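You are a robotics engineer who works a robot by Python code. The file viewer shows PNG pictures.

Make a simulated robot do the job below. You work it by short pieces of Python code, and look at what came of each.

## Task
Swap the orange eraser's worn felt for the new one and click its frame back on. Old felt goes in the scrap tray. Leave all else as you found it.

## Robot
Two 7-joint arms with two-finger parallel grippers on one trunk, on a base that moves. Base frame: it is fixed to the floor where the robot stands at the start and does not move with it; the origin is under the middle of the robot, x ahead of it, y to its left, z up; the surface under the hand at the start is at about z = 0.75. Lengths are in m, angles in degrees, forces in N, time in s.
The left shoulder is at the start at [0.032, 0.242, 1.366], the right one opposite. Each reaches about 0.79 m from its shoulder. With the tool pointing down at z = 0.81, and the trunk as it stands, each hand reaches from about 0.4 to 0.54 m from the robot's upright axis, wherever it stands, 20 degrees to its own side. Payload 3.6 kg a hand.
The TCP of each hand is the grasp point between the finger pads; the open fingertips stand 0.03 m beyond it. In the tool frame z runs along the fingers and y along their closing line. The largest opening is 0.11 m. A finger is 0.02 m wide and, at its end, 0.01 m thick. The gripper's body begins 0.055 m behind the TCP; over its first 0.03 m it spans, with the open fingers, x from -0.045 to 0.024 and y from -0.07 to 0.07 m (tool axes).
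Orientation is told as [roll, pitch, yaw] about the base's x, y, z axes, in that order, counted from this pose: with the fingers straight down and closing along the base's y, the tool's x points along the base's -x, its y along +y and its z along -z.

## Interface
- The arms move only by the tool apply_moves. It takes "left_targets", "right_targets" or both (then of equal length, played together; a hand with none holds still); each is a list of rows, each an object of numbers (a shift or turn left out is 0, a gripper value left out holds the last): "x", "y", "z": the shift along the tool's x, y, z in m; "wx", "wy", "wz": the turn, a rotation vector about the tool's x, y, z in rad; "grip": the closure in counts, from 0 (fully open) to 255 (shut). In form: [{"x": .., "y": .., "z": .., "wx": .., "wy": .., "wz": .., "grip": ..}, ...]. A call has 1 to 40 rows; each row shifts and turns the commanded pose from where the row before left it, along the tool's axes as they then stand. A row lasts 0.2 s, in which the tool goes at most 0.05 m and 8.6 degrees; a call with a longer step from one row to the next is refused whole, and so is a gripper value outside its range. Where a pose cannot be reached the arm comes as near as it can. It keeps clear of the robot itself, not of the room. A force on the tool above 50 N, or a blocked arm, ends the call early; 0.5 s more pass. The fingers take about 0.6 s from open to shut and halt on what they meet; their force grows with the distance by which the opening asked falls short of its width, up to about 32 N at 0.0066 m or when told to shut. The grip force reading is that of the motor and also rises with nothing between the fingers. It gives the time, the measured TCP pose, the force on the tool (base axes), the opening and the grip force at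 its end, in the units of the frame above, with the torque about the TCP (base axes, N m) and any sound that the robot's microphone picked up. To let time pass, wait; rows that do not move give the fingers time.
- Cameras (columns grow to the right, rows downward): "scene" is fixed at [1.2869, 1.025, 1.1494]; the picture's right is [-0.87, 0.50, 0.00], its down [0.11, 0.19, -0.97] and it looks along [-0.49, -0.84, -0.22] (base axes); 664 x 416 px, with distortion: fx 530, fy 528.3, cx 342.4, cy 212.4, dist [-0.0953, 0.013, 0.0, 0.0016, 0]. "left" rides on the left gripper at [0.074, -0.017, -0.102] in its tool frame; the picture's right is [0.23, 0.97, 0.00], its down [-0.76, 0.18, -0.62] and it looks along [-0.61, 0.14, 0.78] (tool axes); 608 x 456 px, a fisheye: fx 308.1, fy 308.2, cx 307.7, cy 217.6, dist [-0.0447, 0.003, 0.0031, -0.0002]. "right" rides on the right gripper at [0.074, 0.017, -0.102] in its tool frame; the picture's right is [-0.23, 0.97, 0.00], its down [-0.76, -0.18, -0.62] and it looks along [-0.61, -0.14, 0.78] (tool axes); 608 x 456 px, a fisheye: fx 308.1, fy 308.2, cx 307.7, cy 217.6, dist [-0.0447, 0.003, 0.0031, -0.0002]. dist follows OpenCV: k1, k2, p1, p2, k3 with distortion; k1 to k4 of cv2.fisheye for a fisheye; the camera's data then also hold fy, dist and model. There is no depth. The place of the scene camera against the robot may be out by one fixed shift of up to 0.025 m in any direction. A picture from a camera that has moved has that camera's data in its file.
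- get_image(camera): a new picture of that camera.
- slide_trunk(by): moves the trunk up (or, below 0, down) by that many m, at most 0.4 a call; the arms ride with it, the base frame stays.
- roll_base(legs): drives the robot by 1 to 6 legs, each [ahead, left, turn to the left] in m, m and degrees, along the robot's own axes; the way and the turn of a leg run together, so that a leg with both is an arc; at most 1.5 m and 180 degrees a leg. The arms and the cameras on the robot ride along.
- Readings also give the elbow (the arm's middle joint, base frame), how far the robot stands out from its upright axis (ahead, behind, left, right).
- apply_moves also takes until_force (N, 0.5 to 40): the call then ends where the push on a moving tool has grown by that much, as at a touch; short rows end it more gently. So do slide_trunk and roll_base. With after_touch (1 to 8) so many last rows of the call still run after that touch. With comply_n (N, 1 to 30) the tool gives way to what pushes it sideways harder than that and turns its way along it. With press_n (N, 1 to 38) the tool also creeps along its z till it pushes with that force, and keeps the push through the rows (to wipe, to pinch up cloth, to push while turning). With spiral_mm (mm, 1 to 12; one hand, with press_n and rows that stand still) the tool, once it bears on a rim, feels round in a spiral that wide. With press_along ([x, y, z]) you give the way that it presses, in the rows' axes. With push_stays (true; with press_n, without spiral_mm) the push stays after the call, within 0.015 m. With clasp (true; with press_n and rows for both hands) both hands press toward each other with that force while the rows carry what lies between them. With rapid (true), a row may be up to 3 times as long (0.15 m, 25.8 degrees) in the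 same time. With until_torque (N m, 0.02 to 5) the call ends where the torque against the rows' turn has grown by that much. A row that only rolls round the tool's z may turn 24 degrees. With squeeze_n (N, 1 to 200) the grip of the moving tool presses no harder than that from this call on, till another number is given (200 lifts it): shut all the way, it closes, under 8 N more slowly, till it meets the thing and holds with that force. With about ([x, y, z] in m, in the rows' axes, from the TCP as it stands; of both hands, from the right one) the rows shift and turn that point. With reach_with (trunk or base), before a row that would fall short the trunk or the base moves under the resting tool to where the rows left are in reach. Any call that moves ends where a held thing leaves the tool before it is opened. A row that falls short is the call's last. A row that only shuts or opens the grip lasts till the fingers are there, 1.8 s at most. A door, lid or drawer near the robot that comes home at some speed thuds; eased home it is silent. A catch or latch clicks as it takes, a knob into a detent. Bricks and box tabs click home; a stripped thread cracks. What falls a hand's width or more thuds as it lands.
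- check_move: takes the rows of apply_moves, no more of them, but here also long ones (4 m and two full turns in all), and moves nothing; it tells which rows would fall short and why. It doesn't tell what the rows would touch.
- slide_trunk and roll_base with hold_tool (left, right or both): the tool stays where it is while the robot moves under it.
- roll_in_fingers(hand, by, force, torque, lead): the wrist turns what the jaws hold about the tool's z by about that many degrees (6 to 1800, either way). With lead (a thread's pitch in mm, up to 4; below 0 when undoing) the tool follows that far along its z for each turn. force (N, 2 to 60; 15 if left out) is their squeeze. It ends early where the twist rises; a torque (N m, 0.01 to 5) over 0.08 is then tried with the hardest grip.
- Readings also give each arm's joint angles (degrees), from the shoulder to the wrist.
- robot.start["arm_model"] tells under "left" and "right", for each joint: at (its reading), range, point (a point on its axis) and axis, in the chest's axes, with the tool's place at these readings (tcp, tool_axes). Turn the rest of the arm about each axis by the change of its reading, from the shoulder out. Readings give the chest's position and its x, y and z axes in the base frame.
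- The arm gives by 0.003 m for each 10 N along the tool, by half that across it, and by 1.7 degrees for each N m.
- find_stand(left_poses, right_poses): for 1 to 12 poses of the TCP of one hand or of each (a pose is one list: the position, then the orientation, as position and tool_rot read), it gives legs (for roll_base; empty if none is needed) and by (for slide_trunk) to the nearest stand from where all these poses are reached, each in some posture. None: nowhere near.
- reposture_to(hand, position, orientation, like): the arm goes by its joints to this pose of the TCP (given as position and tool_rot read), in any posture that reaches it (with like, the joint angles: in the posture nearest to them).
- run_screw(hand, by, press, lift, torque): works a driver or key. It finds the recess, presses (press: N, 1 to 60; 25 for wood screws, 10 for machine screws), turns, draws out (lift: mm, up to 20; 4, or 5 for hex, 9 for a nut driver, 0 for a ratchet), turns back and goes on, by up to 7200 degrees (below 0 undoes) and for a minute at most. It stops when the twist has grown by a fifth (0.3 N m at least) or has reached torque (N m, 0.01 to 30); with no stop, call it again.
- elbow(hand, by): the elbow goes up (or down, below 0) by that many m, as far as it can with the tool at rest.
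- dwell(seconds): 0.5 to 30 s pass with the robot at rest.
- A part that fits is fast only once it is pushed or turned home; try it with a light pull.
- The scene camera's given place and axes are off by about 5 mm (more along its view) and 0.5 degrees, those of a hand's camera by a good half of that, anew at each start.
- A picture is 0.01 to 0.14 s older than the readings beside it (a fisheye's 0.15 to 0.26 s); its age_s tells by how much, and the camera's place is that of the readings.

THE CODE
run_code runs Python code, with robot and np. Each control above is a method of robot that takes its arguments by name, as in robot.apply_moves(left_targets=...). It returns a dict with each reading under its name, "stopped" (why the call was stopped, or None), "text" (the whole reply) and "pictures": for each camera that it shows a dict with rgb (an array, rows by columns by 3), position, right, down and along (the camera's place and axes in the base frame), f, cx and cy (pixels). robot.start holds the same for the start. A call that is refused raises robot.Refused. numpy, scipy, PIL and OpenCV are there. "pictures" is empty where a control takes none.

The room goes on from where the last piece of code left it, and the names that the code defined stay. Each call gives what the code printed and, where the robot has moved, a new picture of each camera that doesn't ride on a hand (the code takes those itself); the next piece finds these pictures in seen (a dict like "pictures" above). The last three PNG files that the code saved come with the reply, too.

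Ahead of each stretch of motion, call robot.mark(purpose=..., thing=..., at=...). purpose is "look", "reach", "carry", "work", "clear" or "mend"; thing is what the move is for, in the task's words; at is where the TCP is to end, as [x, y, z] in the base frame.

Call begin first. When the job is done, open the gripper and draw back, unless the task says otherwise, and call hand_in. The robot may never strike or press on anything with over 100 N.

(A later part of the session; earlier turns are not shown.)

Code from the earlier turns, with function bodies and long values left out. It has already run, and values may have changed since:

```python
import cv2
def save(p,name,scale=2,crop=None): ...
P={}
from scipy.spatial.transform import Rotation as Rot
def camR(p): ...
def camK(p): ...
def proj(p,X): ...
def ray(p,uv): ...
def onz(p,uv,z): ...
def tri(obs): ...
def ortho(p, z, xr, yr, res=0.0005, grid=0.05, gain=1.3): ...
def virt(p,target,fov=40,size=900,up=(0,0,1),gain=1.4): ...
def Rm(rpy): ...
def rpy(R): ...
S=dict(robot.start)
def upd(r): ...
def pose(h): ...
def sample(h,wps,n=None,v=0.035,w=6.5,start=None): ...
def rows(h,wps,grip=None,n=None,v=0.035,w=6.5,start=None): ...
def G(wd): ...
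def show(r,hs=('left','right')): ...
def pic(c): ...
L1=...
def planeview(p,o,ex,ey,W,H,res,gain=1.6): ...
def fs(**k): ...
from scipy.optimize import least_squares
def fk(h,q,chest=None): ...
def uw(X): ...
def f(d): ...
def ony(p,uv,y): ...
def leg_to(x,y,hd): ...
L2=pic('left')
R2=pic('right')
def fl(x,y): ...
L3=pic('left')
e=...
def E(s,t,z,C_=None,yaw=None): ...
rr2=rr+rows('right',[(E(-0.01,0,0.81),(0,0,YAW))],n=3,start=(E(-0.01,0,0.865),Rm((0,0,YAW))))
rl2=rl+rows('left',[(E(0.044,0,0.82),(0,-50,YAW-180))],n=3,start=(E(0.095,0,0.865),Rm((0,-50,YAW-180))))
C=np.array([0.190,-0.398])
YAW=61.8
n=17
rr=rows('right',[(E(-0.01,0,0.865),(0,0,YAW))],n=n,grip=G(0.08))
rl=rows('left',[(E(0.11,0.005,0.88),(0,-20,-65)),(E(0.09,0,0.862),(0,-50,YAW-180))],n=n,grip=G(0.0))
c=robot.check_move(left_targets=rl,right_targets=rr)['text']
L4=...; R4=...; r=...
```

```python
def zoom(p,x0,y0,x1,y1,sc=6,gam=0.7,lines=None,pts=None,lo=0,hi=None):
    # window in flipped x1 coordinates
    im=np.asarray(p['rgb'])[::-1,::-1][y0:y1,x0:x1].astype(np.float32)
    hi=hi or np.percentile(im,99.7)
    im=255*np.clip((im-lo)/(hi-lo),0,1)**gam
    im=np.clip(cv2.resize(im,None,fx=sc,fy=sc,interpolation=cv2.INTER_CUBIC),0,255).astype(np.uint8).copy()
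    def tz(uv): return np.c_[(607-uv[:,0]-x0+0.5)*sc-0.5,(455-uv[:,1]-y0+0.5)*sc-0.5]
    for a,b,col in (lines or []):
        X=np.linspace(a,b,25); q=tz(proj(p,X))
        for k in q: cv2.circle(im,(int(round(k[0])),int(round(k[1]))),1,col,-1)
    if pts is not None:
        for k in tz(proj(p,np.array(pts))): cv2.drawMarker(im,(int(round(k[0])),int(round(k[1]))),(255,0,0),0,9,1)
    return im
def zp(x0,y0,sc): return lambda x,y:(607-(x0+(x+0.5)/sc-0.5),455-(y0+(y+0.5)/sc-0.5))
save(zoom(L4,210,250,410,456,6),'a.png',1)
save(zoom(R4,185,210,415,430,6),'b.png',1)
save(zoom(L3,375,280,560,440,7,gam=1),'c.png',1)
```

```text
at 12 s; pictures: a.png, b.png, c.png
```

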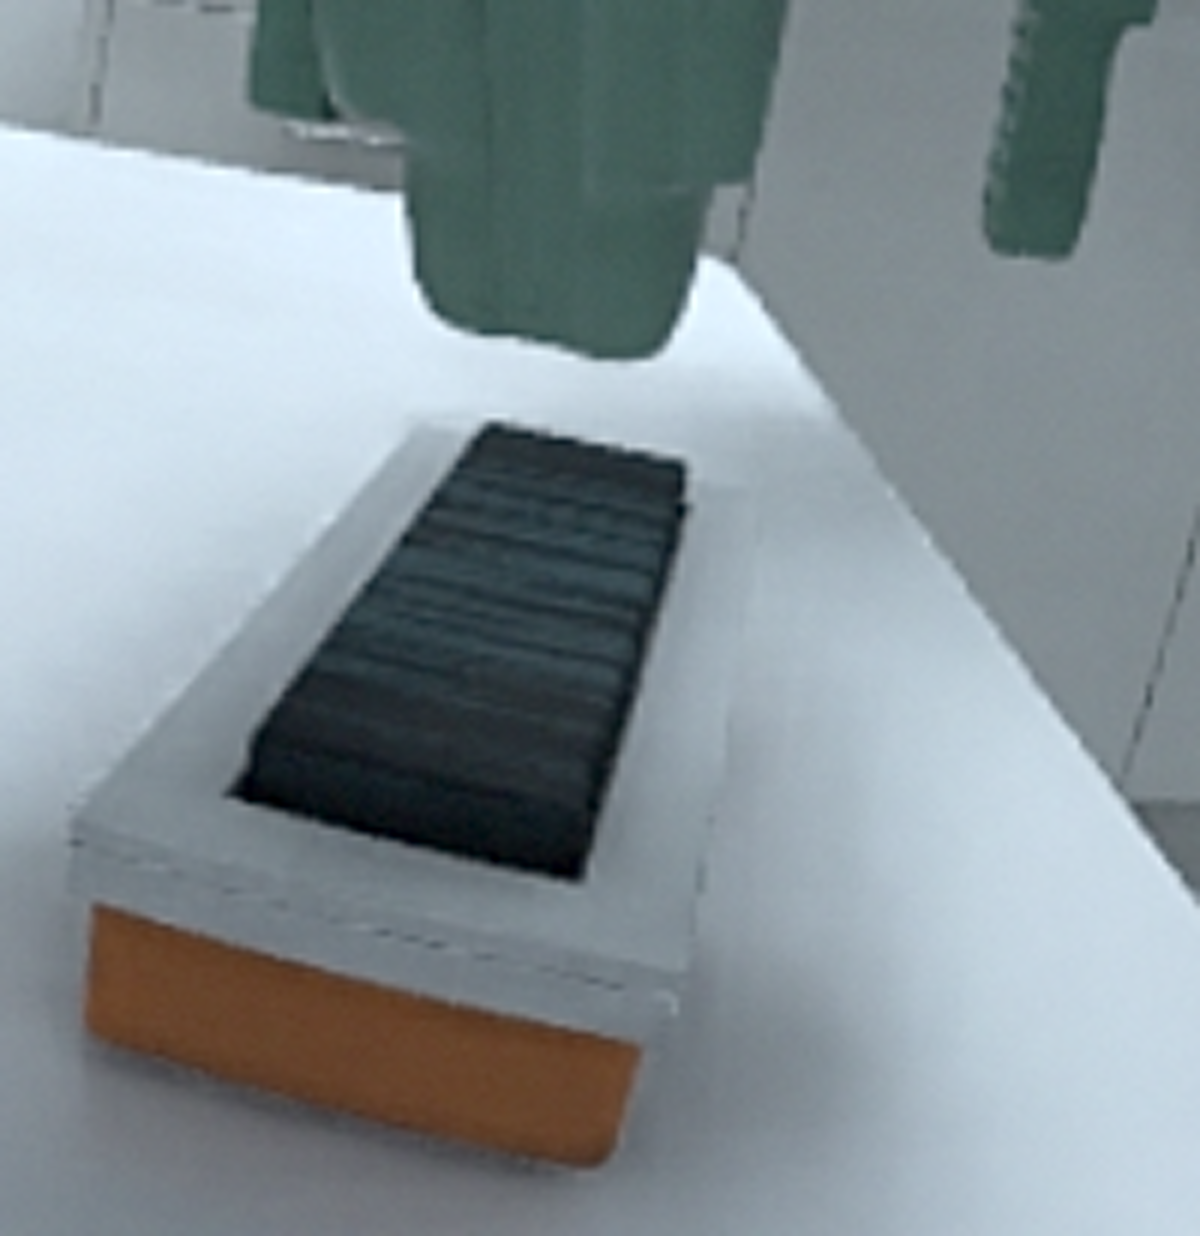

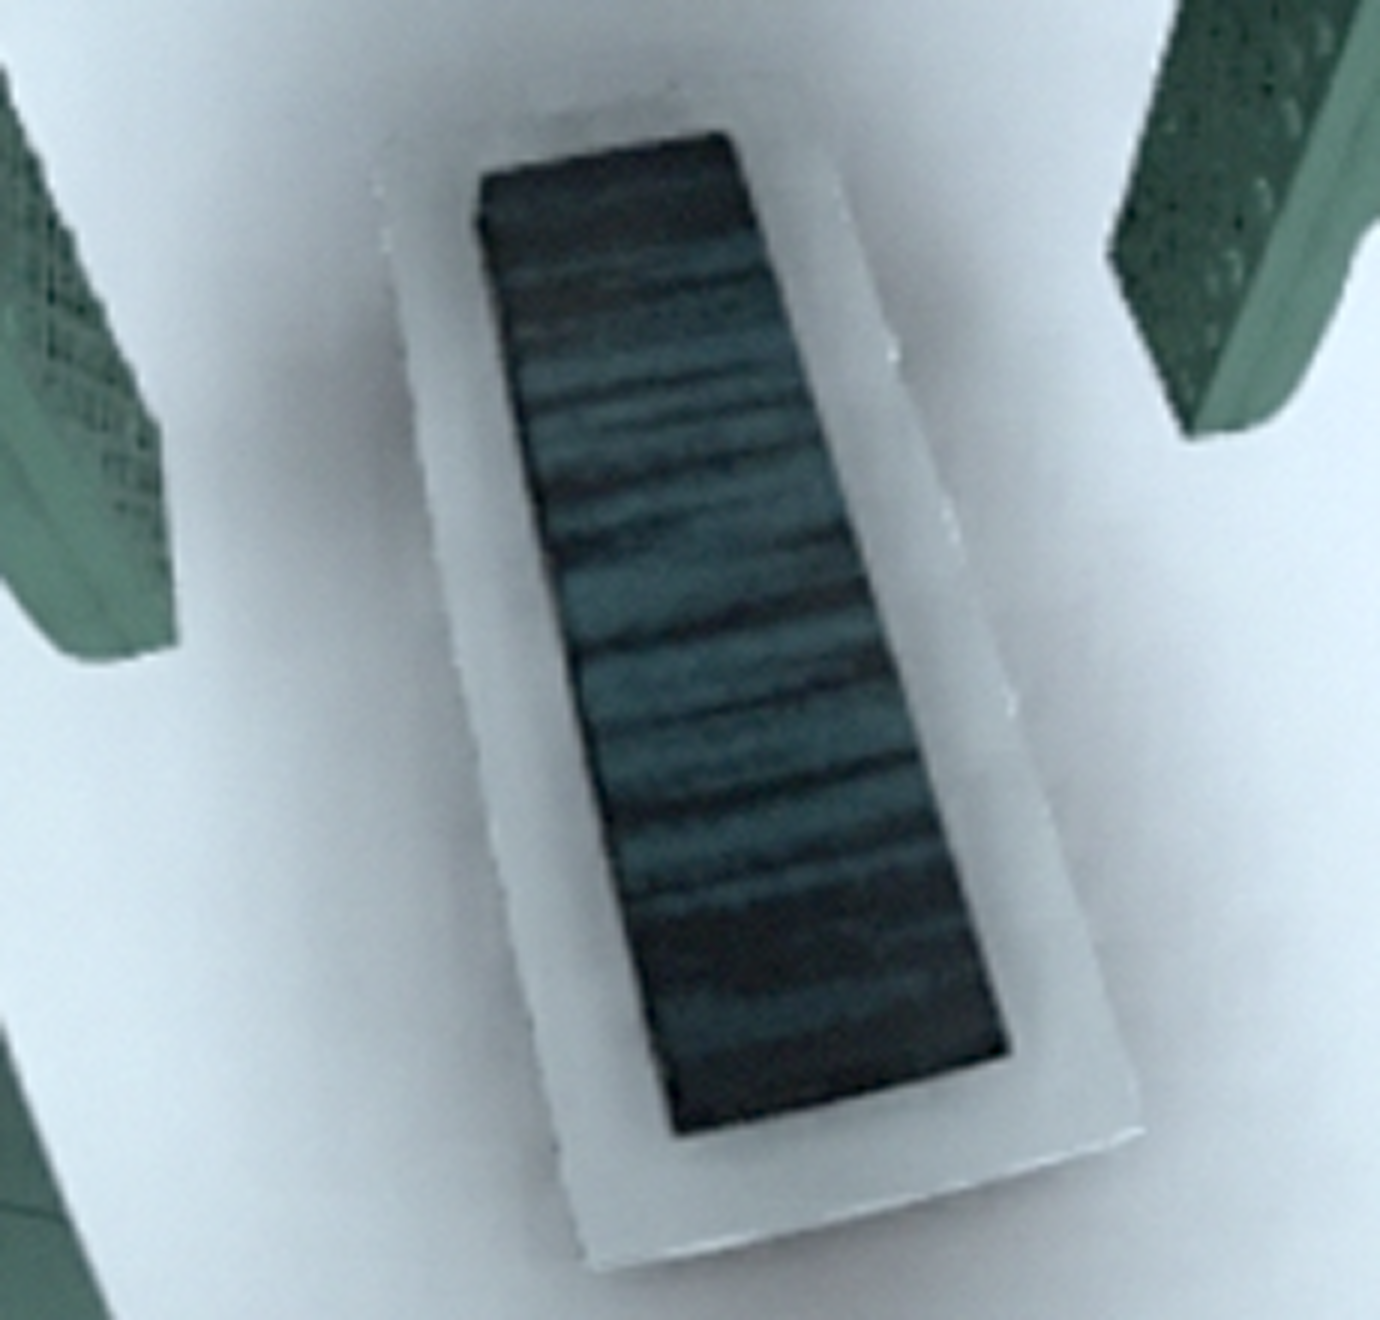

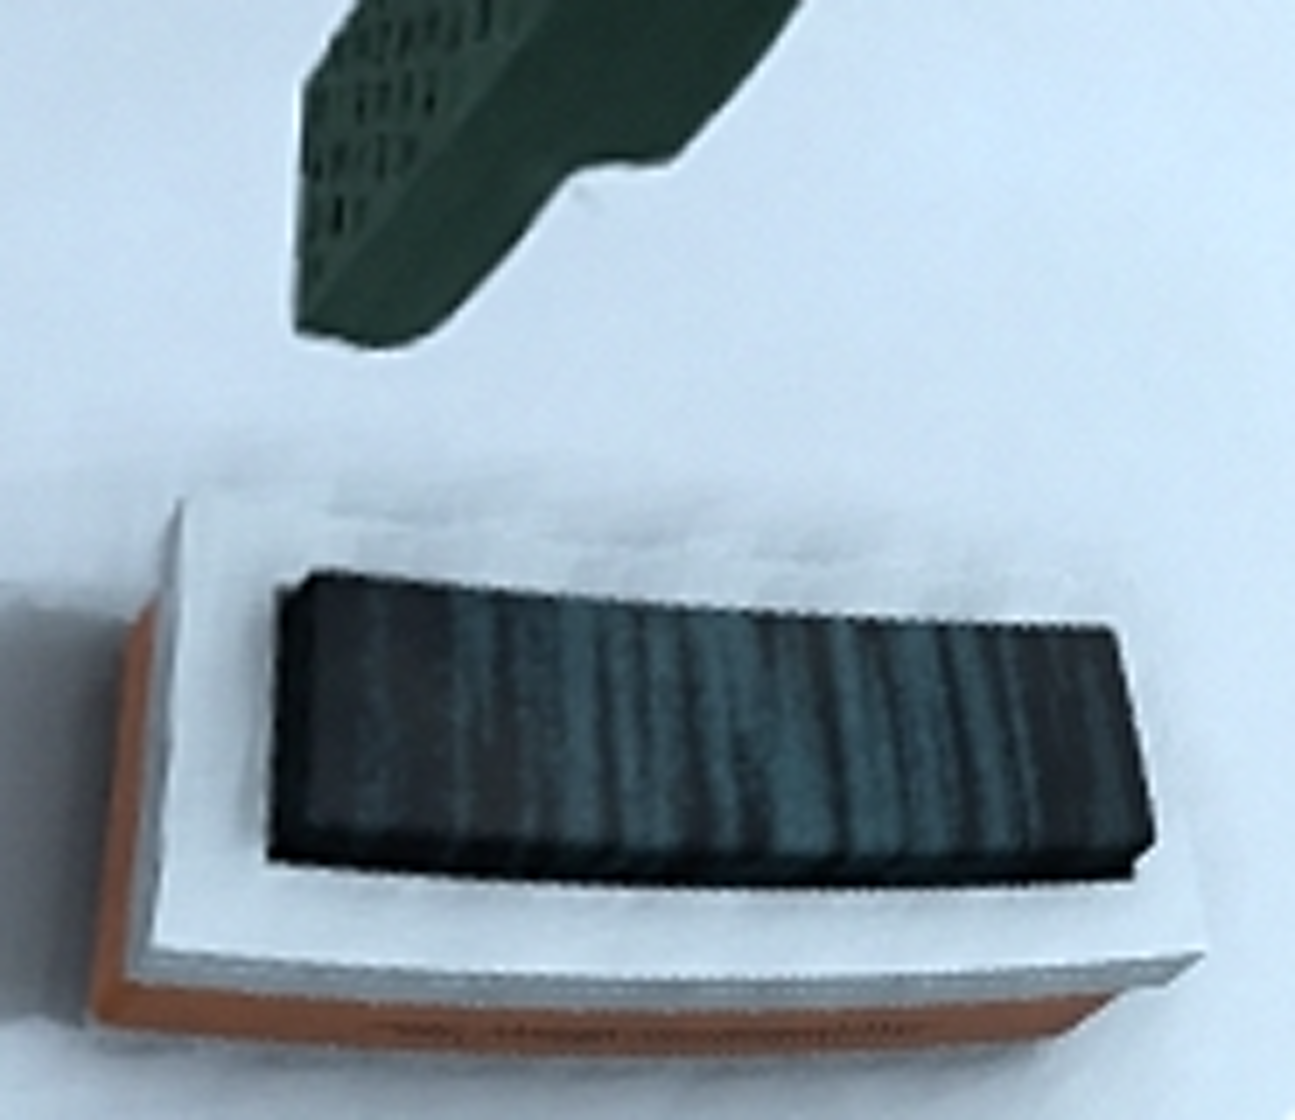

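```python
def mount(p,pos,rot):
    R=Rm(rot); return R.T@(p['position']-np.array(pos)),R.T@camR(p)
ML=[mount(P['left'],robot.start['left_position'],robot.start['left_tool_rot']),mount(L1,[0.3251,0.1608,1.0895],[0.1,-19.2,2.8]),mount(L2,[0.2439,-0.26,1.0884],[0,-19.2,-27.3]),mount(L3,[0.2461,-0.2634,0.895],[0.2,-16.2,-27.4]),mount(L4,S['left_position'],S['left_tool_rot'])]
MR=[mount(P['right'],robot.start['right_position'],robot.start['right_tool_rot']),mount(R2,[-0.0562,-0.7225,0.9277],[-0.1,0,-30.2]),mount(R4,S['right_position'],S['right_tool_rot'])]
for m in ML+MR: print(m[0].round(4),Rot.from_matrix(m[1]).as_rotvec(degrees=True).round(2))
MT={'left':(np.mean([m[0] for m in ML],0),Rot.from_matrix([m[1] for m in ML]).mean().as_matrix()),'right':(np.mean([m[0] for m in MR],0),Rot.from_matrix([m[1] for m in MR]).mean().as_matrix())}
def toolof(p,h):
    R=camR(p)@MT[h][1].T; return p['position']-R@MT[h][0],R
def corr(p,e):
    q=dict(p); R=camR(p); q['position']=p['position']+R@e[:3]; R=R@cv2.Rodrigues(np.array(e[3:6],float))[0]
    q['right'],q['down'],q['along']=R.T; return q
a=zp(210,250,6); b=zp(185,210,6); c=zp(375,280,7)
V={'L4':(L4,'left'),'R4':(R4,'right'),'L3':(L3,'left'),'L2':(L2,'left'),'R2':(R2,'right'),'L0':(P['left'],'left'),'R0':(P['right'],'right')}
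OB=[('L4','ft',1,1,a(70,826)),('L4','ft',1,-1,a(692,978)),('L4','ft',-1,1,a(418,424)),('L4','fb',1,1,a(70,893)),('L4','fb',1,-1,a(672,1050)),
('L4','w',1,1,a(225,796)),('L4','w',1,-1,a(583,882)),('L4','w',-1,-1,a(692,504)),('L4','p',-1,1,a(488,421)),('L4','p',-1,-1,a(687,461)),('L4','p',1,1,a(252,742)),('L4','b',1,1,a(85,1036)),('L4','b',1,-1,a(606,1172)),
('R4','ft',-1,-1,b(588,1276)),('R4','ft',-1,1,b(1145,1133)),('R4','w',-1,-1,b(673,1137)),('R4','w',-1,1,b(1013,1054)),('R4','w',1,-1,b(476,215)),('R4','p',1,-1,b(481,176)),('R4','p',1,1,b(728,129)),
('L3','ft',1,1,c(185,496)),('L3','ft',1,-1,c(152,946)),('L3','ft',-1,-1,c(1208,951)),('L3','fb',1,-1,c(126,979)),('L3','fb',-1,-1,c(1168,983)),('L3','w',1,1,c(276,588)),('L3','w',1,-1,c(268,859)),('L3','w',-1,-1,c(1135,877)),
('L3','p',1,1,c(314,570)),('L3','p',-1,1,c(1116,627)),('L3','p',-1,-1,c(1157,838)),('L3','b',1,-1,c(88,1022)),('L3','b',-1,-1,c(1066,1037)),
('R0','ft',1,1,(346,42.3)),('R0','ft',-1,1,(175.3,10.5)),('L0','ft',1,1,(52,46.7)),('L2','ft',1,1,fl(700,877)),('R2','ft',-1,1,fl(43,621))]
FO=[('R4',1,0.0401,b(178,640)),('R4',-1,0.0401,b(161,428)),('R4',1,-0.0401,b(1187,440)),('R4',-1,-0.0401,b(1108,255)),
('L3',1,-0.0551,c(295,331)),('L3',-1,-0.0551,c(303,85)),('L3',1,0.0551,fl(385,562)),('L3',-1,0.0551,fl(412,504)),
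('R2',1,0.055,fl(369,643)),('R2',-1,0.055,fl(366,574)),('R2',1,-0.055,fl(817,552)),('R2',-1,-0.055,fl(790,495))]
keys=list(V)
def unpack(x):
    d=dict(c=x[:2],yaw=x[2],ft=(x[3],x[4],x[5]),fb=(x[3],x[4],x[6]),w=(x[7],x[8],x[5]),p=(x[9],x[10],x[11]),b=(x[12],x[13],x[14]),left=x[15:21],right=x[21:27],tipx=x[27],tipz=x[28],pv=x[29:].reshape(-1,6)); return d
def res(x):
    d=unpack(x); cams={k:corr(corr(V[k][0],d[V[k][1]]),d['pv'][i]) for i,k in enumerate(keys)}; o=[]
    for k,t,s1,s2,uv in OB:
        L,Wd,z=d[t]; o+=list((proj(cams[k],E(s1*L/2,s2*Wd/2,z,d['c'],d['yaw']))-uv)/0.6)
    for k,sx,y,uv in FO:
        p,R=toolof(*V[k]); o+=list((proj(corr(V[k][0],d[V[k][1]]),p+R@[sx*d['tipx'],y,d['tipz']])-uv)/0.6)
    for h in('left','right'): o+=list(d[h][:3]/0.003)+list(d[h][3:]/0.005)
    o+=list((d['pv'][:,:3]/0.0005).ravel())+list((d['pv'][:,3:]/0.0015).ravel())+[(d['tipz']-0.03)/0.002]
    return np.array(o)
x0=np.r_[0.19,-0.398,61.8,0.137,0.055,0.787,0.779,0.115,0.032,0.113,0.03,0.793,0.13,0.05,0.755,np.zeros(12),0.01,0.03,np.zeros(6*len(keys))]
s=least_squares(res,x0,x_scale=np.r_[0.001,0.001,1,np.full(len(x0)-3,0.001)]); D=unpack(s.x)
np.set_printoptions(precision=4,suppress=True,linewidth=160)
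for k,v in D.items(): print(k,np.array(v))
print(np.round(s.fun[:2*(len(OB)+len(FO))]*0.6,1)); print(np.sqrt(np.diag(np.linalg.inv(s.jac.T@s.jac)))[:29])
```

```text
[ 0.0744 -0.0174 -0.1031] [-32.54 -25.71  73.58]
[ 0.0745 -0.0189 -0.1035] [-32.62 -25.77  73.74]
[ 0.0725 -0.0188 -0.1022] [-32.66 -25.75  73.79]
[ 0.0734 -0.0193 -0.1025] [-32.61 -25.66  73.87]
[ 0.0723 -0.0177 -0.1019] [-32.44 -25.67  73.79]
[ 0.0728  0.0169 -0.1036] [-27.5  -34.52  98.83]
[ 0.0736  0.0176 -0.1038] [-27.53 -34.51  98.76]
[ 0.0737  0.0186 -0.103 ] [-27.31 -34.5   98.7 ]
c [ 0.197  -0.3992]
yaw 61.457476036440134
ft [0.1407 0.0569 0.7805]
fb [0.1407 0.0569 0.772 ]
w [0.1161 0.0346 0.7805]
p [0.1149 0.0311 0.7876]
b [0.1366 0.0525 0.7529]
left [ 0.0028  0.0034  0.0049 -0.0001  0.0036  0.001 ]
right [-0.0029  0.0006  0.0044  0.0023  0.0063 -0.0023]
tipx 0.009382593829601864
tipz 0.025536803720775717
pv [[-0.0004 -0.0011 -0.      0.0022 -0.0002  0.0001]
 [-0.0006  0.0002 -0.0007 -0.0003 -0.001   0.    ]
 [ 0.0005  0.0005  0.0006 -0.0017  0.0016  0.0002]
 [-0.0002  0.     -0.      0.0001 -0.0007 -0.0005]
 [ 0.0002  0.0001 -0.0002 -0.0001  0.0009  0.0005]
 [-0.0001  0.     -0.0002  0.0003 -0.0007 -0.0003]
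 [ 0.0001 -0.0006 -0.0002  0.0013  0.0001  0.0004]]
[-0.6  0.8  0.6  0.   0.3  0.1  0.4  0.   0.5  0.2 -0.7 -0.5 -0.1 -0.8  0.4 -0.5  0.3 -0.1 -0.  -0.3 -0.8  0.2 -0.   0.  -0.3 -0.4  0.3  0.1 -1.  -0.3  0.1
 -0.2 -0.  -0.4  0.6  1.1 -0.1  0.2 -0.3 -0.3  0.5  0.5  0.4 -0.2 -0.2 -0.2  0.4  0.3  0.1 -0.  -0.9  0.1 -0.7 -0.5  0.8 -0.3  0.7  0.4  0.1  0.2 -0.2 -0.
 -0.2  0.1  0.1  0.5 -0.2 -0.4  0.4 -0.4 -0.5 -0.1 -0.4 -0.   0.6  0.2 -0.5 -0.2 -0.2 -0.9  0.7  0.3  0.5  0.1  0.1  0.1 -0.3 -0.3  0.5  0.1 -0.1  0.6 -0.3
  0.3 -0.5  0.1  0.  -0.1  0.5  0.7]
[0.0004 0.0004 0.1204 0.0005 0.0003 0.0008 0.0008 0.0005 0.0003 0.0006 0.0004 0.0008 0.0008 0.0005 0.0008 0.0004 0.0007 0.0008 0.0023 0.0024 0.0015 0.0005
 0.0008 0.0008 0.0033 0.0029 0.0016 0.0001 0.001 ]
at 12 s; pictures: none, as the robot has not moved
```

```python
CE={'left':D['left'].copy(),'right':D['right'].copy()}
def cpic(h):
    p=pic(h); q=corr(p,CE[h]); q['raw']=p; q['tool']=toolof(p,h); return q
p,R=toolof(R4,'right')
for tz in (0.025,0.027,0.03): print(tz,proj(corr(L4,CE['left']),p+R@[-0.0094,0.0401,tz]),a(985,252))
print('tray corner',tri([(corr(L3,CE['left']),fl(543,561)),(corr(L2,CE['left']),fl(541,777)),(corr(P['left'],CE['left']),(101.5,124))]))
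C=D['c'].copy(); YAW=float(D['yaw'])
n=6
rr=rows('right',[(E(-0.008,0,0.7995),(0,0,YAW))],n=n,grip=G(0.072))
rl=rows('left',[(E(0.042,0,0.820),(0,-46,YAW-180))],n=n)
c=robot.check_move(left_targets=rl,right_targets=rr)['text']; print(c)
if 'fall short' not in c:
    robot.mark(purpose='reach',thing="orange eraser's frame",at=E(-0.008,0,0.7995).tolist())
    r=upd(robot.apply_moves(left_targets=rl,right_targets=rr)); show(r)
    L5=cpic('left'); R5=cpic('right')
    for q in (L5,R5): print(q['tool'][0],rpy(q['tool'][1]))
    print(E(-0.008,0,0.7995))
    save(zoom(L5,190,170,430,400,5),'a.png',1); save(zoom(R5,170,150,450,456,4),'b.png',1)
```

```text
0.025 [230.6517 162.1661] (233.25, 163.41666666666669)
0.027 [231.24   159.4119] (233.25, 163.41666666666669)
0.03 [232.1283 155.3018] (233.25, 163.41666666666669)
tray corner (array([ 0.357 , -0.2701,  0.7771]), [array([0.7, 0. ]), array([-0.7, -0.8]), array([-0.,  1.])])
every row is in reach
t 14.5 stopped None
left ('position', [0.2162, -0.3632, 0.818]) ('tool_rot', [0.1, -45.8, -118.6]) ('ft_force', [0.0, 0.4, -0.6]) ('torque', [0.0, 0.01, 0.04]) ('width', 0.0) ('finger_force', 24.6) ('elbow', [0.3342, 0.0283, 1.0425])
right ('position', [0.1926, -0.4061, 0.8006]) ('tool_rot', [-0.2, 0.1, 61.9]) ('ft_force', [0.4, -0.7, -0.8]) ('torque', [0.01, 0.0, 0.01]) ('width', 0.072) ('finger_force', 0.1) ('elbow', [-0.0193, -0.5949, 0.9372])
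  > left joints allow a turn about the tool's z of: [300.0, -190.0]
  > right joints allow a turn about the tool's z of: [140.0, -200.0]
[ 0.2161 -0.3634  0.8195] [   0.0215  -45.7938 -118.6883]
[ 0.1924 -0.4081  0.8004] [-0.2703  0.0305 61.9061]
[ 0.1932 -0.4062  0.7995]
at 15 s; pictures: scene, a.png, b.png
```

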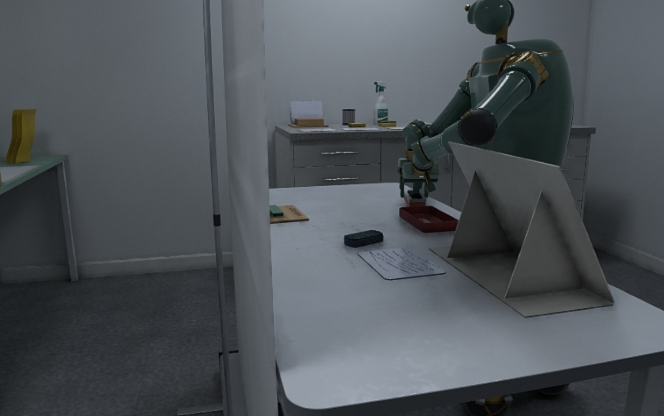

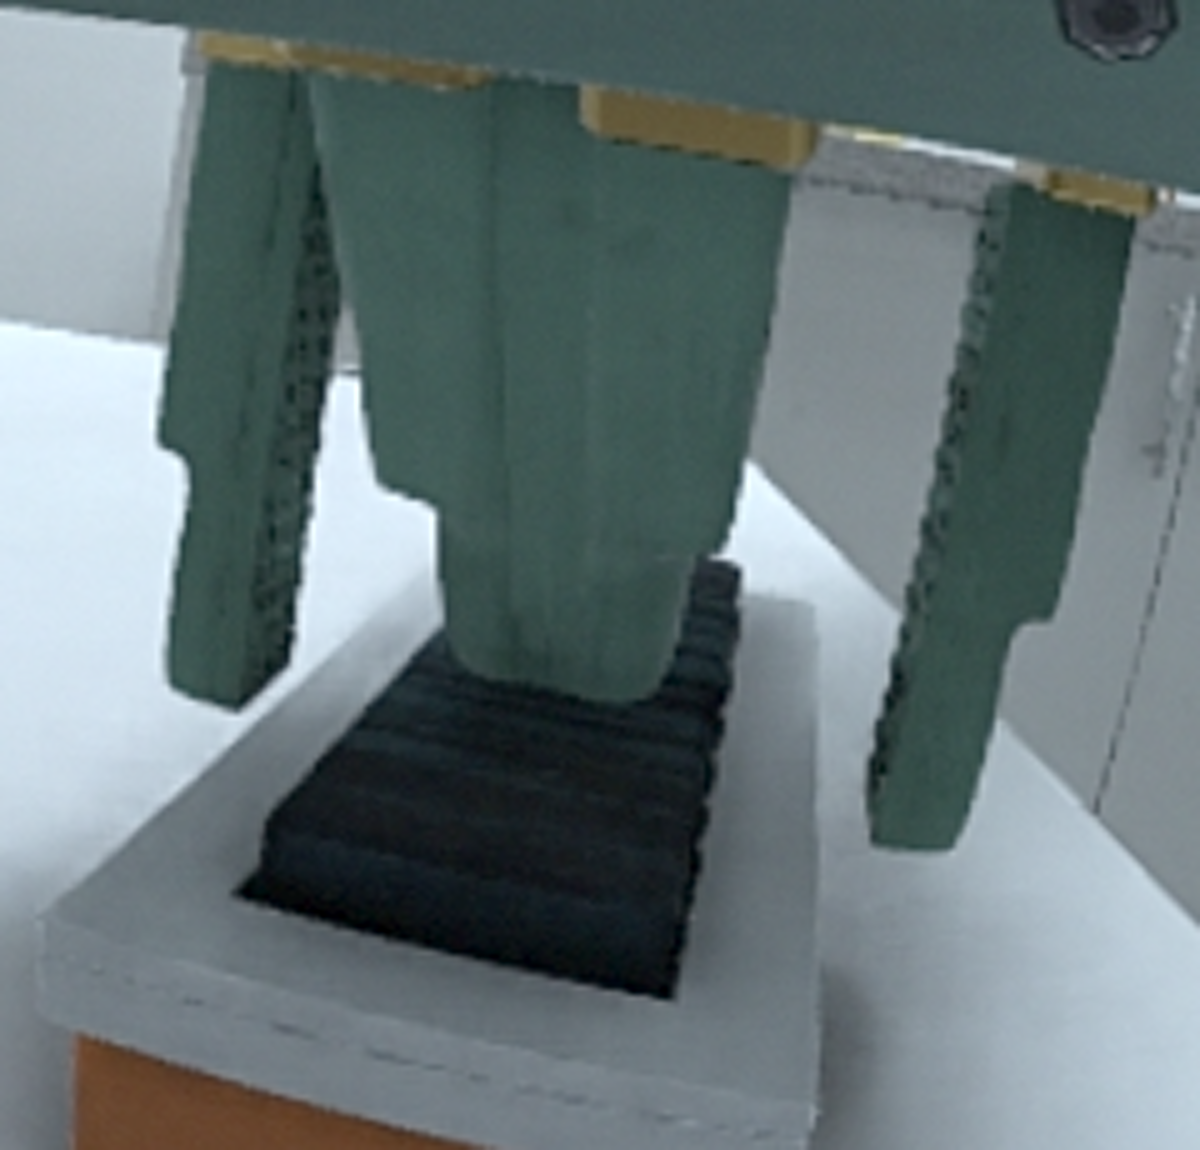

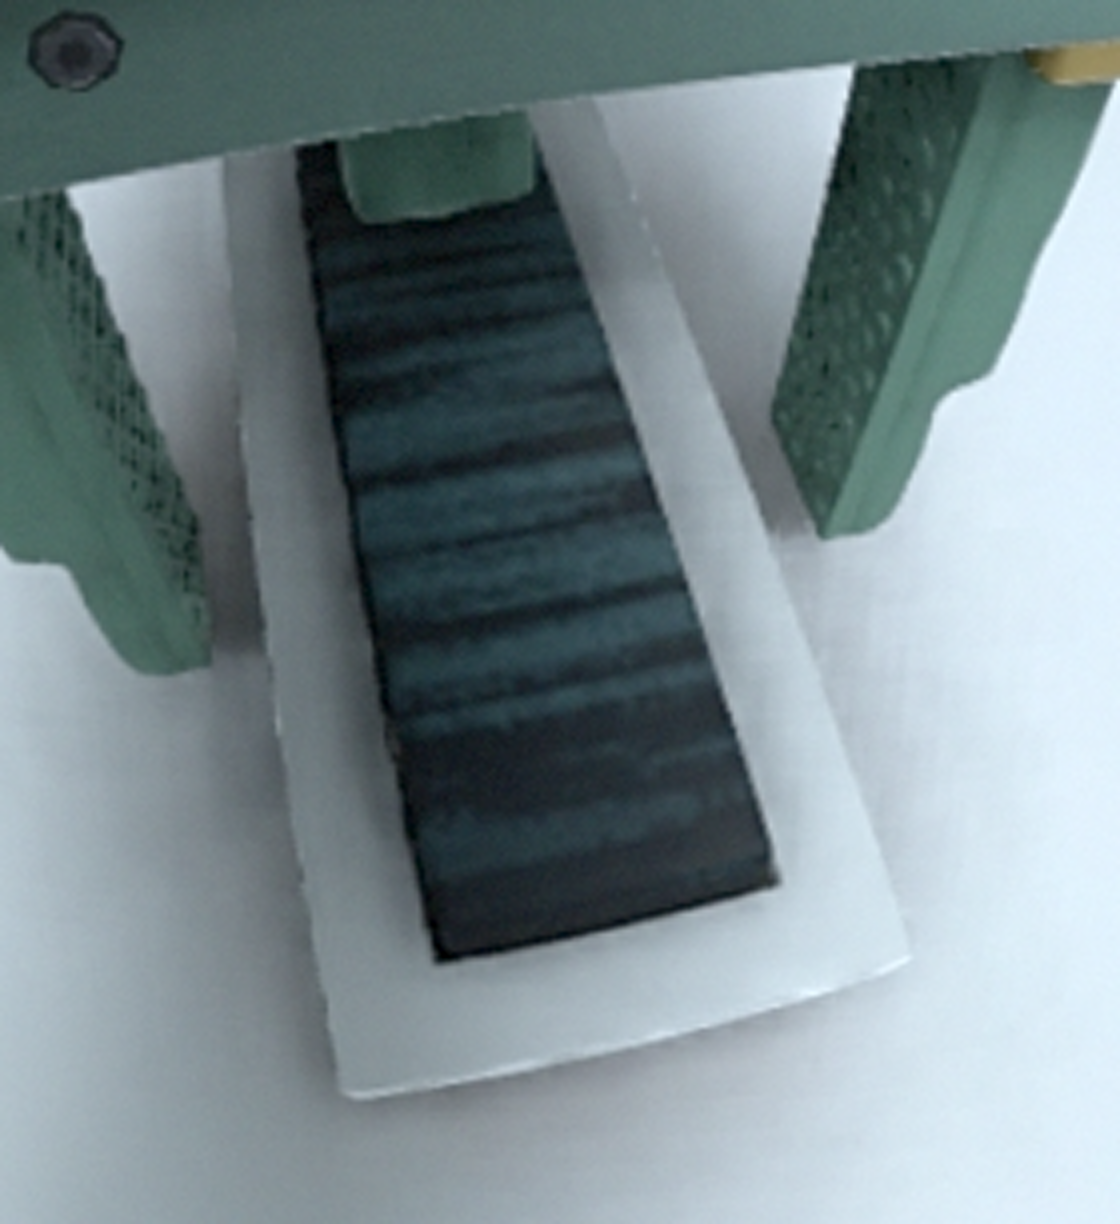

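```python
a5=zp(190,170,5); b5=zp(170,150,4)
V['L5']=(L5['raw'],'left'); V['R5']=(R5['raw'],'right'); keys=list(V)
OB+=[('L5','ft',1,1,a5(37,915)),('L5','ft',1,-1,a5(818,1105)),('L5','ft',-1,-1,a5(815,602)),('L5','fb',1,1,a5(42,1015)),('L5','w',1,1,a5(231,894)),('L5','w',1,-1,a5(676,999)),('L5','p',-1,-1,a5(740,562)),
('R5','ft',-1,-1,b5(341,1101)),('R5','ft',-1,1,b5(914,960)),('R5','w',-1,-1,b5(435,965)),('R5','w',-1,1,b5(781,884))]
FO+=[('R5',1,0.036,b5(211,664)),('R5',-1,0.036,b5(200,520)),('R5',1,-0.036,b5(822,540)),('R5',-1,-0.036,b5(771,417))]
XO=[('L5','R5',-1,0.036,a5(870,845)),('L5','R5',-1,-0.036,a5(238,712)),('L5','R5',1,-0.036,a5(290,664)),('L4','R4',-1,0.0401,a(985,252))]
def res2(x):
    d=unpack(x); o=[]
    for k,k2,sx,y,uv in XO:
        cam=corr(corr(V[k][0],d[V[k][1]]),d['pv'][keys.index(k)]); p,R=toolof(corr(V[k2][0],d['pv'][keys.index(k2)]),V[k2][1])
        o+=list((proj(cam,p+R@[sx*d['tipx'],y,d['tipz']])-uv)/0.6)
    return np.r_[o,res(x)]
x0=np.r_[s.x,np.zeros(12)]
s2=least_squares(res2,x0,x_scale=np.r_[0.001,0.001,1,np.full(len(x0)-3,0.001)]); D=unpack(s2.x)
for k,v in D.items(): print(k,np.array(v))
print(np.round(s2.fun[:2*(len(OB)+len(FO)+len(XO))]*0.6,1))
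C=D['c'].copy(); YAW=float(D['yaw']); CE={'left':D['left'].copy(),'right':D['right'].copy()}
def st(X,C_=None,yaw=None):
    an=np.radians(YAW if yaw is None else yaw); X=np.asarray(X); d=X[...,:2]-(C if C_ is None else C_)
    return np.stack([d@[np.cos(an),np.sin(an)],d@[np.sin(an),-np.cos(an)],X[...,2]],-1)
for k in ('R5','L5'):
    p,R=toolof(corr(V[k][0],D['pv'][keys.index(k)]),V[k][1]); print(k,st(p),rpy(R),st(p+R@[0.0094,0,D['tipz']]))
```

```text
c [ 0.1968 -0.3994]
yaw 61.41756890069187
ft [0.1398 0.0563 0.7806]
fb [0.1398 0.0563 0.7719]
w [0.1158 0.0344 0.7806]
p [0.1143 0.031  0.7875]
b [0.136  0.0521 0.7531]
left [ 0.0031  0.002   0.0063 -0.0014  0.0011  0.0001]
right [-0.0031 -0.0004  0.0059  0.0028  0.0078 -0.0019]
tipx 0.009438209005797001
tipz 0.027393791116918156
pv [[-0.0004 -0.0007  0.0001  0.0018 -0.0001  0.0006]
 [-0.0007  0.0005 -0.001  -0.001  -0.0012  0.0005]
 [-0.      0.0006  0.0005 -0.0017  0.0006 -0.0004]
 [-0.0003 -0.0001 -0.0001  0.0006 -0.0009 -0.0006]
 [ 0.0003  0.0002 -0.0003 -0.0003  0.0015  0.001 ]
 [-0.0003  0.     -0.0004  0.0006 -0.0014 -0.0005]
 [-0.0002 -0.0007 -0.0004  0.0017 -0.0006  0.0001]
 [-0.0003 -0.0007  0.0003 -0.      0.0001 -0.    ]
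 [ 0.0002  0.0008  0.0013 -0.0009  0.0001  0.0002]]
[ 0.8  0.6 -0.7  0.4 -0.4  0.  -0.8 -0.1 -0.7  1.   0.6  0.3  0.4  0.   0.3 -0.2  0.7  0.2 -0.6 -0.4 -0.1 -0.7  0.5 -0.4  0.6 -0.2  0.1 -0.4 -0.7  0.4  0.
  0.  -0.3 -0.4  0.4  0.2 -0.9 -0.4  0.3 -0.5 -0.1 -0.7  0.7  1.6 -0.   0.4 -0.4 -0.1  0.4  0.4  0.1 -0.  -0.2 -0.1  0.3  0.3  0.2 -0.1 -0.8  0.1 -0.6 -0.5
  0.6 -0.3  0.6  0.4  0.2  0.1 -0.2 -0.1 -0.2  0.1  0.1  0.5 -0.4 -0.4  0.1 -0.6 -0.9 -0.3 -0.6 -0.3  0.9  0.3 -0.7 -0.6  0.  -0.6  0.3 -0.   0.9  0.2 -0.8
 -0.1  0.1  0.2  0.5 -0.1 -0.1  0.5 -0.9 -0.3  0.7  0.3  0.1 -0.1 -0.6 -0.4 -0.3 -0.9  0.5  0.2  0.4  0.2  0.3  0.  -0.1 -0.2  0.7  0.1  0.1  0.8 -0.3  0.1
 -0.6  0.1 -0.1 -0.3  0.4  0.7 -1.   0.4 -0.1 -0.8  0.9 -0.   0.9  0.4]
R5 [-0.0082  0.0004  0.7999] [-0.2717 -0.02   61.9019] [-0.0176  0.0006  0.7725]
L5 [ 0.0406 -0.0006  0.8188] [   0.0195  -45.7953 -118.6815] [ 0.0275 -0.0006  0.793 ]
at 15 s; pictures: none, as the robot has not moved
```

```python
def wrow(h,d,grip=None,R=None,dyaw=0):
    R=pose(h)[1] if R is None else R
    r=dict(zip('xyz',map(float,R.T@np.array(d,float))))
    if dyaw: r.update(zip(['wx','wy','wz'],map(float,R.T@[0,0,np.radians(dyaw)])))
    if grip is not None: r['grip']=float(grip)
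    return r
robot.mark(purpose='work',thing="orange eraser's frame",at=S['right_position'])
r=upd(robot.apply_moves(right_targets=[{'grip':255},{}],left_targets=[wrow('left',(0,0,-0.003)),wrow('left',(0,0,-0.001))])); show(r)
R6=cpic('right'); L6=cpic('left'); print(R6['tool'][0],rpy(R6['tool'][1]))
GR=pose('right')
robot.mark(purpose='work',thing="worn felt (hold the eraser down)",at=(np.array(S['left_position'])-[0,0,0.002]).tolist())
pa=(pose('left')[1].T@[0,0,-1]).tolist()
r=upd(robot.apply_moves(left_targets=[{},{},{}],press_n=28,press_along=pa,push_stays=True)); show(r)
R7=cpic('right'); L7=cpic('left')
for q in (L7,R7): print(st(q['tool'][0]),rpy(q['tool'][1]))
save(zoom(L7,170,170,450,456,4),'a.png',1); save(zoom(R7,170,150,450,456,4),'b.png',1)
```

```text
t 15.5 stopped None
left ('position', [0.2159, -0.3617, 0.8144]) ('tool_rot', [0.1, -45.8, -118.6]) ('ft_force', [-0.3, 0.0, -0.2]) ('torque', [0.01, 0.02, 0.01]) ('width', 0.0) ('finger_force', 25.1) ('elbow', [0.3306, 0.0269, 1.0411])
right ('position', [0.1941, -0.4065, 0.8017]) ('tool_rot', [-0.1, 0.1, 61.9]) ('ft_force', [0.0, -0.6, 1.7]) ('torque', [0.0, 0.01, -0.02]) ('width', 0.0563) ('finger_force', 32.0) ('elbow', [-0.0215, -0.5951, 0.9369])
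  > left joints allow a turn about the tool's z of: [300.0, -190.0]
  > right joints allow a turn about the tool's z of: [140.0, -200.0]
[ 0.1939 -0.4076  0.8021] [-0.2016 -0.0486 61.9121]
t 16.4 stopped None
left ('position', [0.2156, -0.3635, 0.8152]) ('tool_rot', [0.4, -47.0, -118.9]) ('ft_force', [0.2, -0.1, 25.8]) ('torque', [-0.33, 0.19, 0.03]) ('width', 0.0) ('finger_force', 24.5) ('elbow', [0.3321, 0.0274, 1.0374])
right ('position', [0.194, -0.4065, 0.8016]) ('tool_rot', [-0.2, 0.1, 61.9]) ('ft_force', [1.6, -1.8, 1.4]) ('torque', [-0.02, -0.01, 0.0]) ('width', 0.0563) ('finger_force', 32.2) ('elbow', [-0.0214, -0.5952, 0.9353])
  > left_mean force: [0.41, 0.37, 15.77]
  > left_still pressing with: 28
  > right_mean force: [1.4, -0.22, 0.59]
  > left joints allow a turn about the tool's z of: [300.0, -190.0]
[ 0.0385 -0.0003  0.8137] [   0.4433  -46.9652 -118.9747]
[-0.0085  0.0013  0.8019] [-0.2935 -0.0158 61.8985]
at 16 s; pictures: scene, a.png, b.png
```

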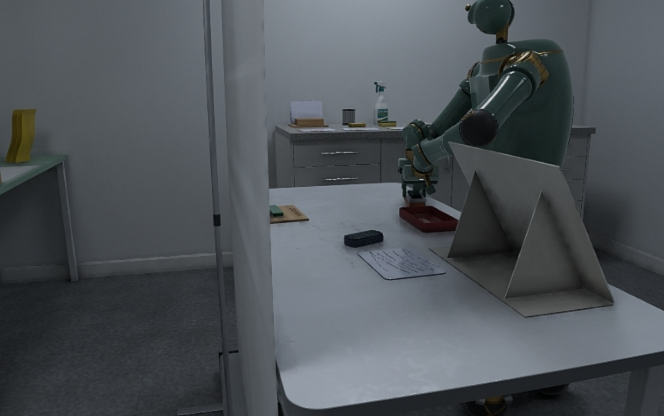

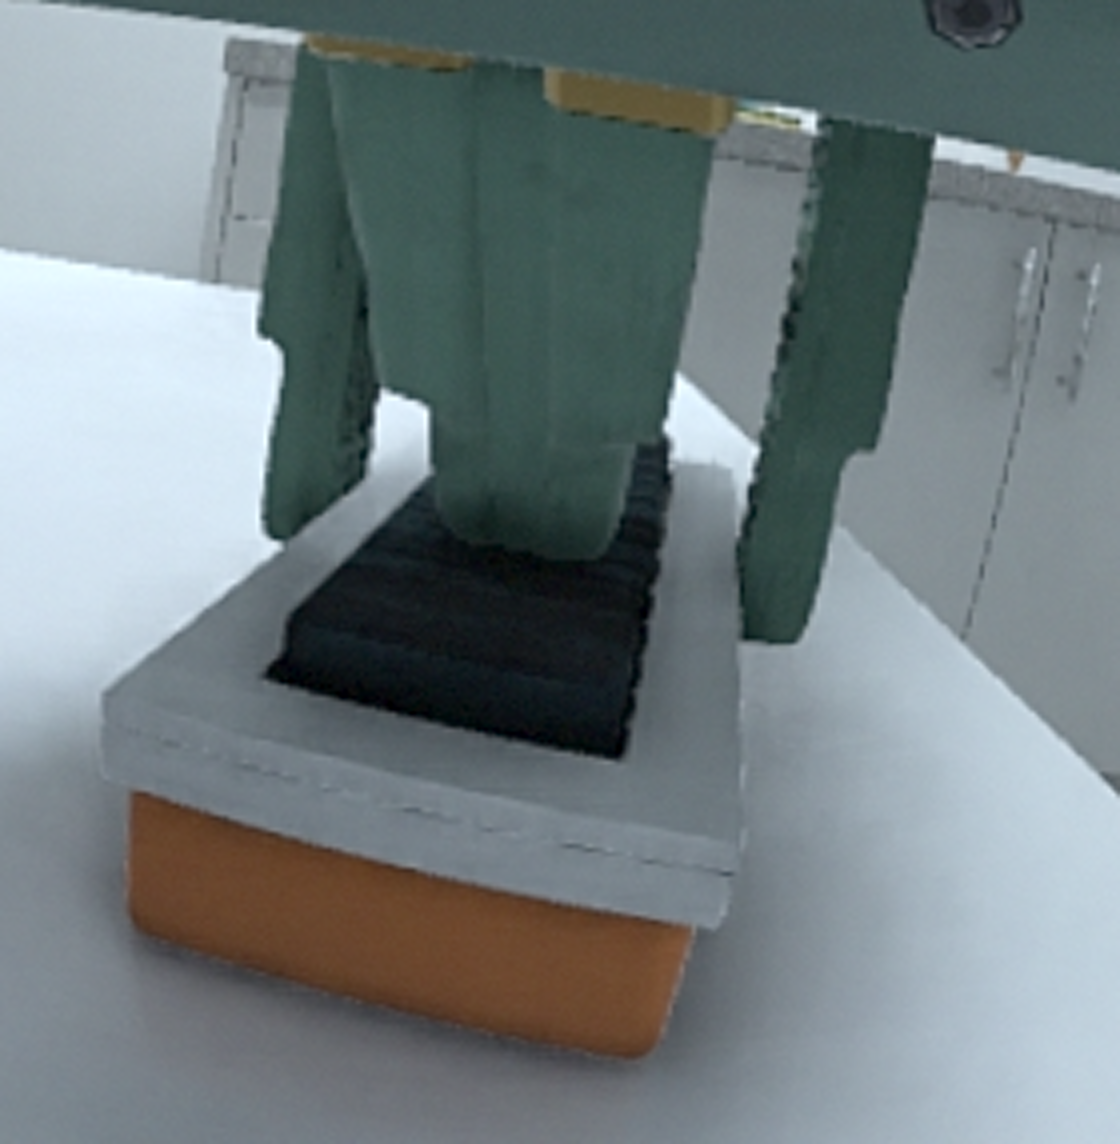

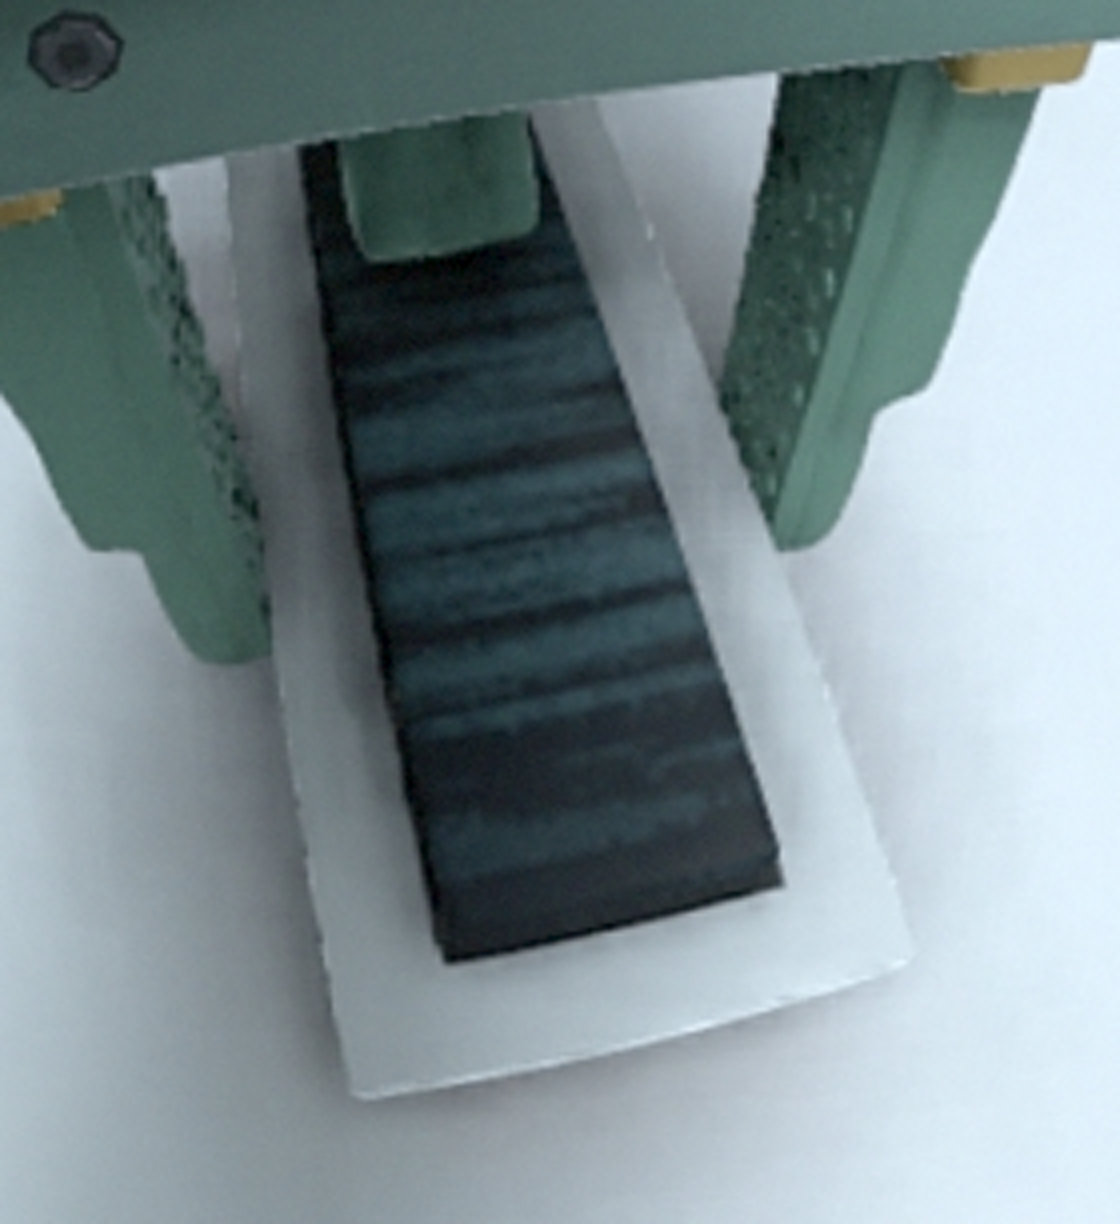

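```python
robot.mark(purpose='work',thing="orange eraser's frame (pull it off)",at=(GR[0]+[0,0,0.014]).tolist())
r=upd(robot.apply_moves(right_targets=[wrow('right',(0,0,0.002))]*7,until_force=22)); show(r)
R8=cpic('right'); L8=cpic('left')
for q in (L8,R8): print(st(q['tool'][0]),rpy(q['tool'][1]))
save(zoom(L8,170,170,450,456,4),'a.png',1); save(zoom(R8,170,150,450,456,4),'b.png',1)
```

```text
t 18.7 stopped None
left ('position', [0.2159, -0.3634, 0.8151]) ('tool_rot', [0.6, -47.2, -118.9]) ('ft_force', [0.2, -0.3, 26.0]) ('torque', [-0.38, 0.19, 0.0]) ('width', 0.0) ('finger_force', 24.8) ('elbow', [0.3304, 0.028, 1.0409])
right ('position', [0.1926, -0.406, 0.816]) ('tool_rot', [-0.2, -0.2, 61.9]) ('ft_force', [-0.2, 0.5, 0.9]) ('torque', [0.09, -0.06, 0.03]) ('width', 0.0559) ('finger_force', 32.3) ('elbow', [-0.0149, -0.6008, 0.9435])
  > left_still pressing with: 28
  > right joints allow a turn about the tool's z of: [130.0, -200.0]
  > heard: pop
[ 0.0394 -0.0008  0.8135] [   0.6433  -47.2545 -119.0312]
[-0.0085 -0.0003  0.8145] [-0.218  -0.2006 62.005 ]
at 19 s; pictures: scene, a.png, b.png
```

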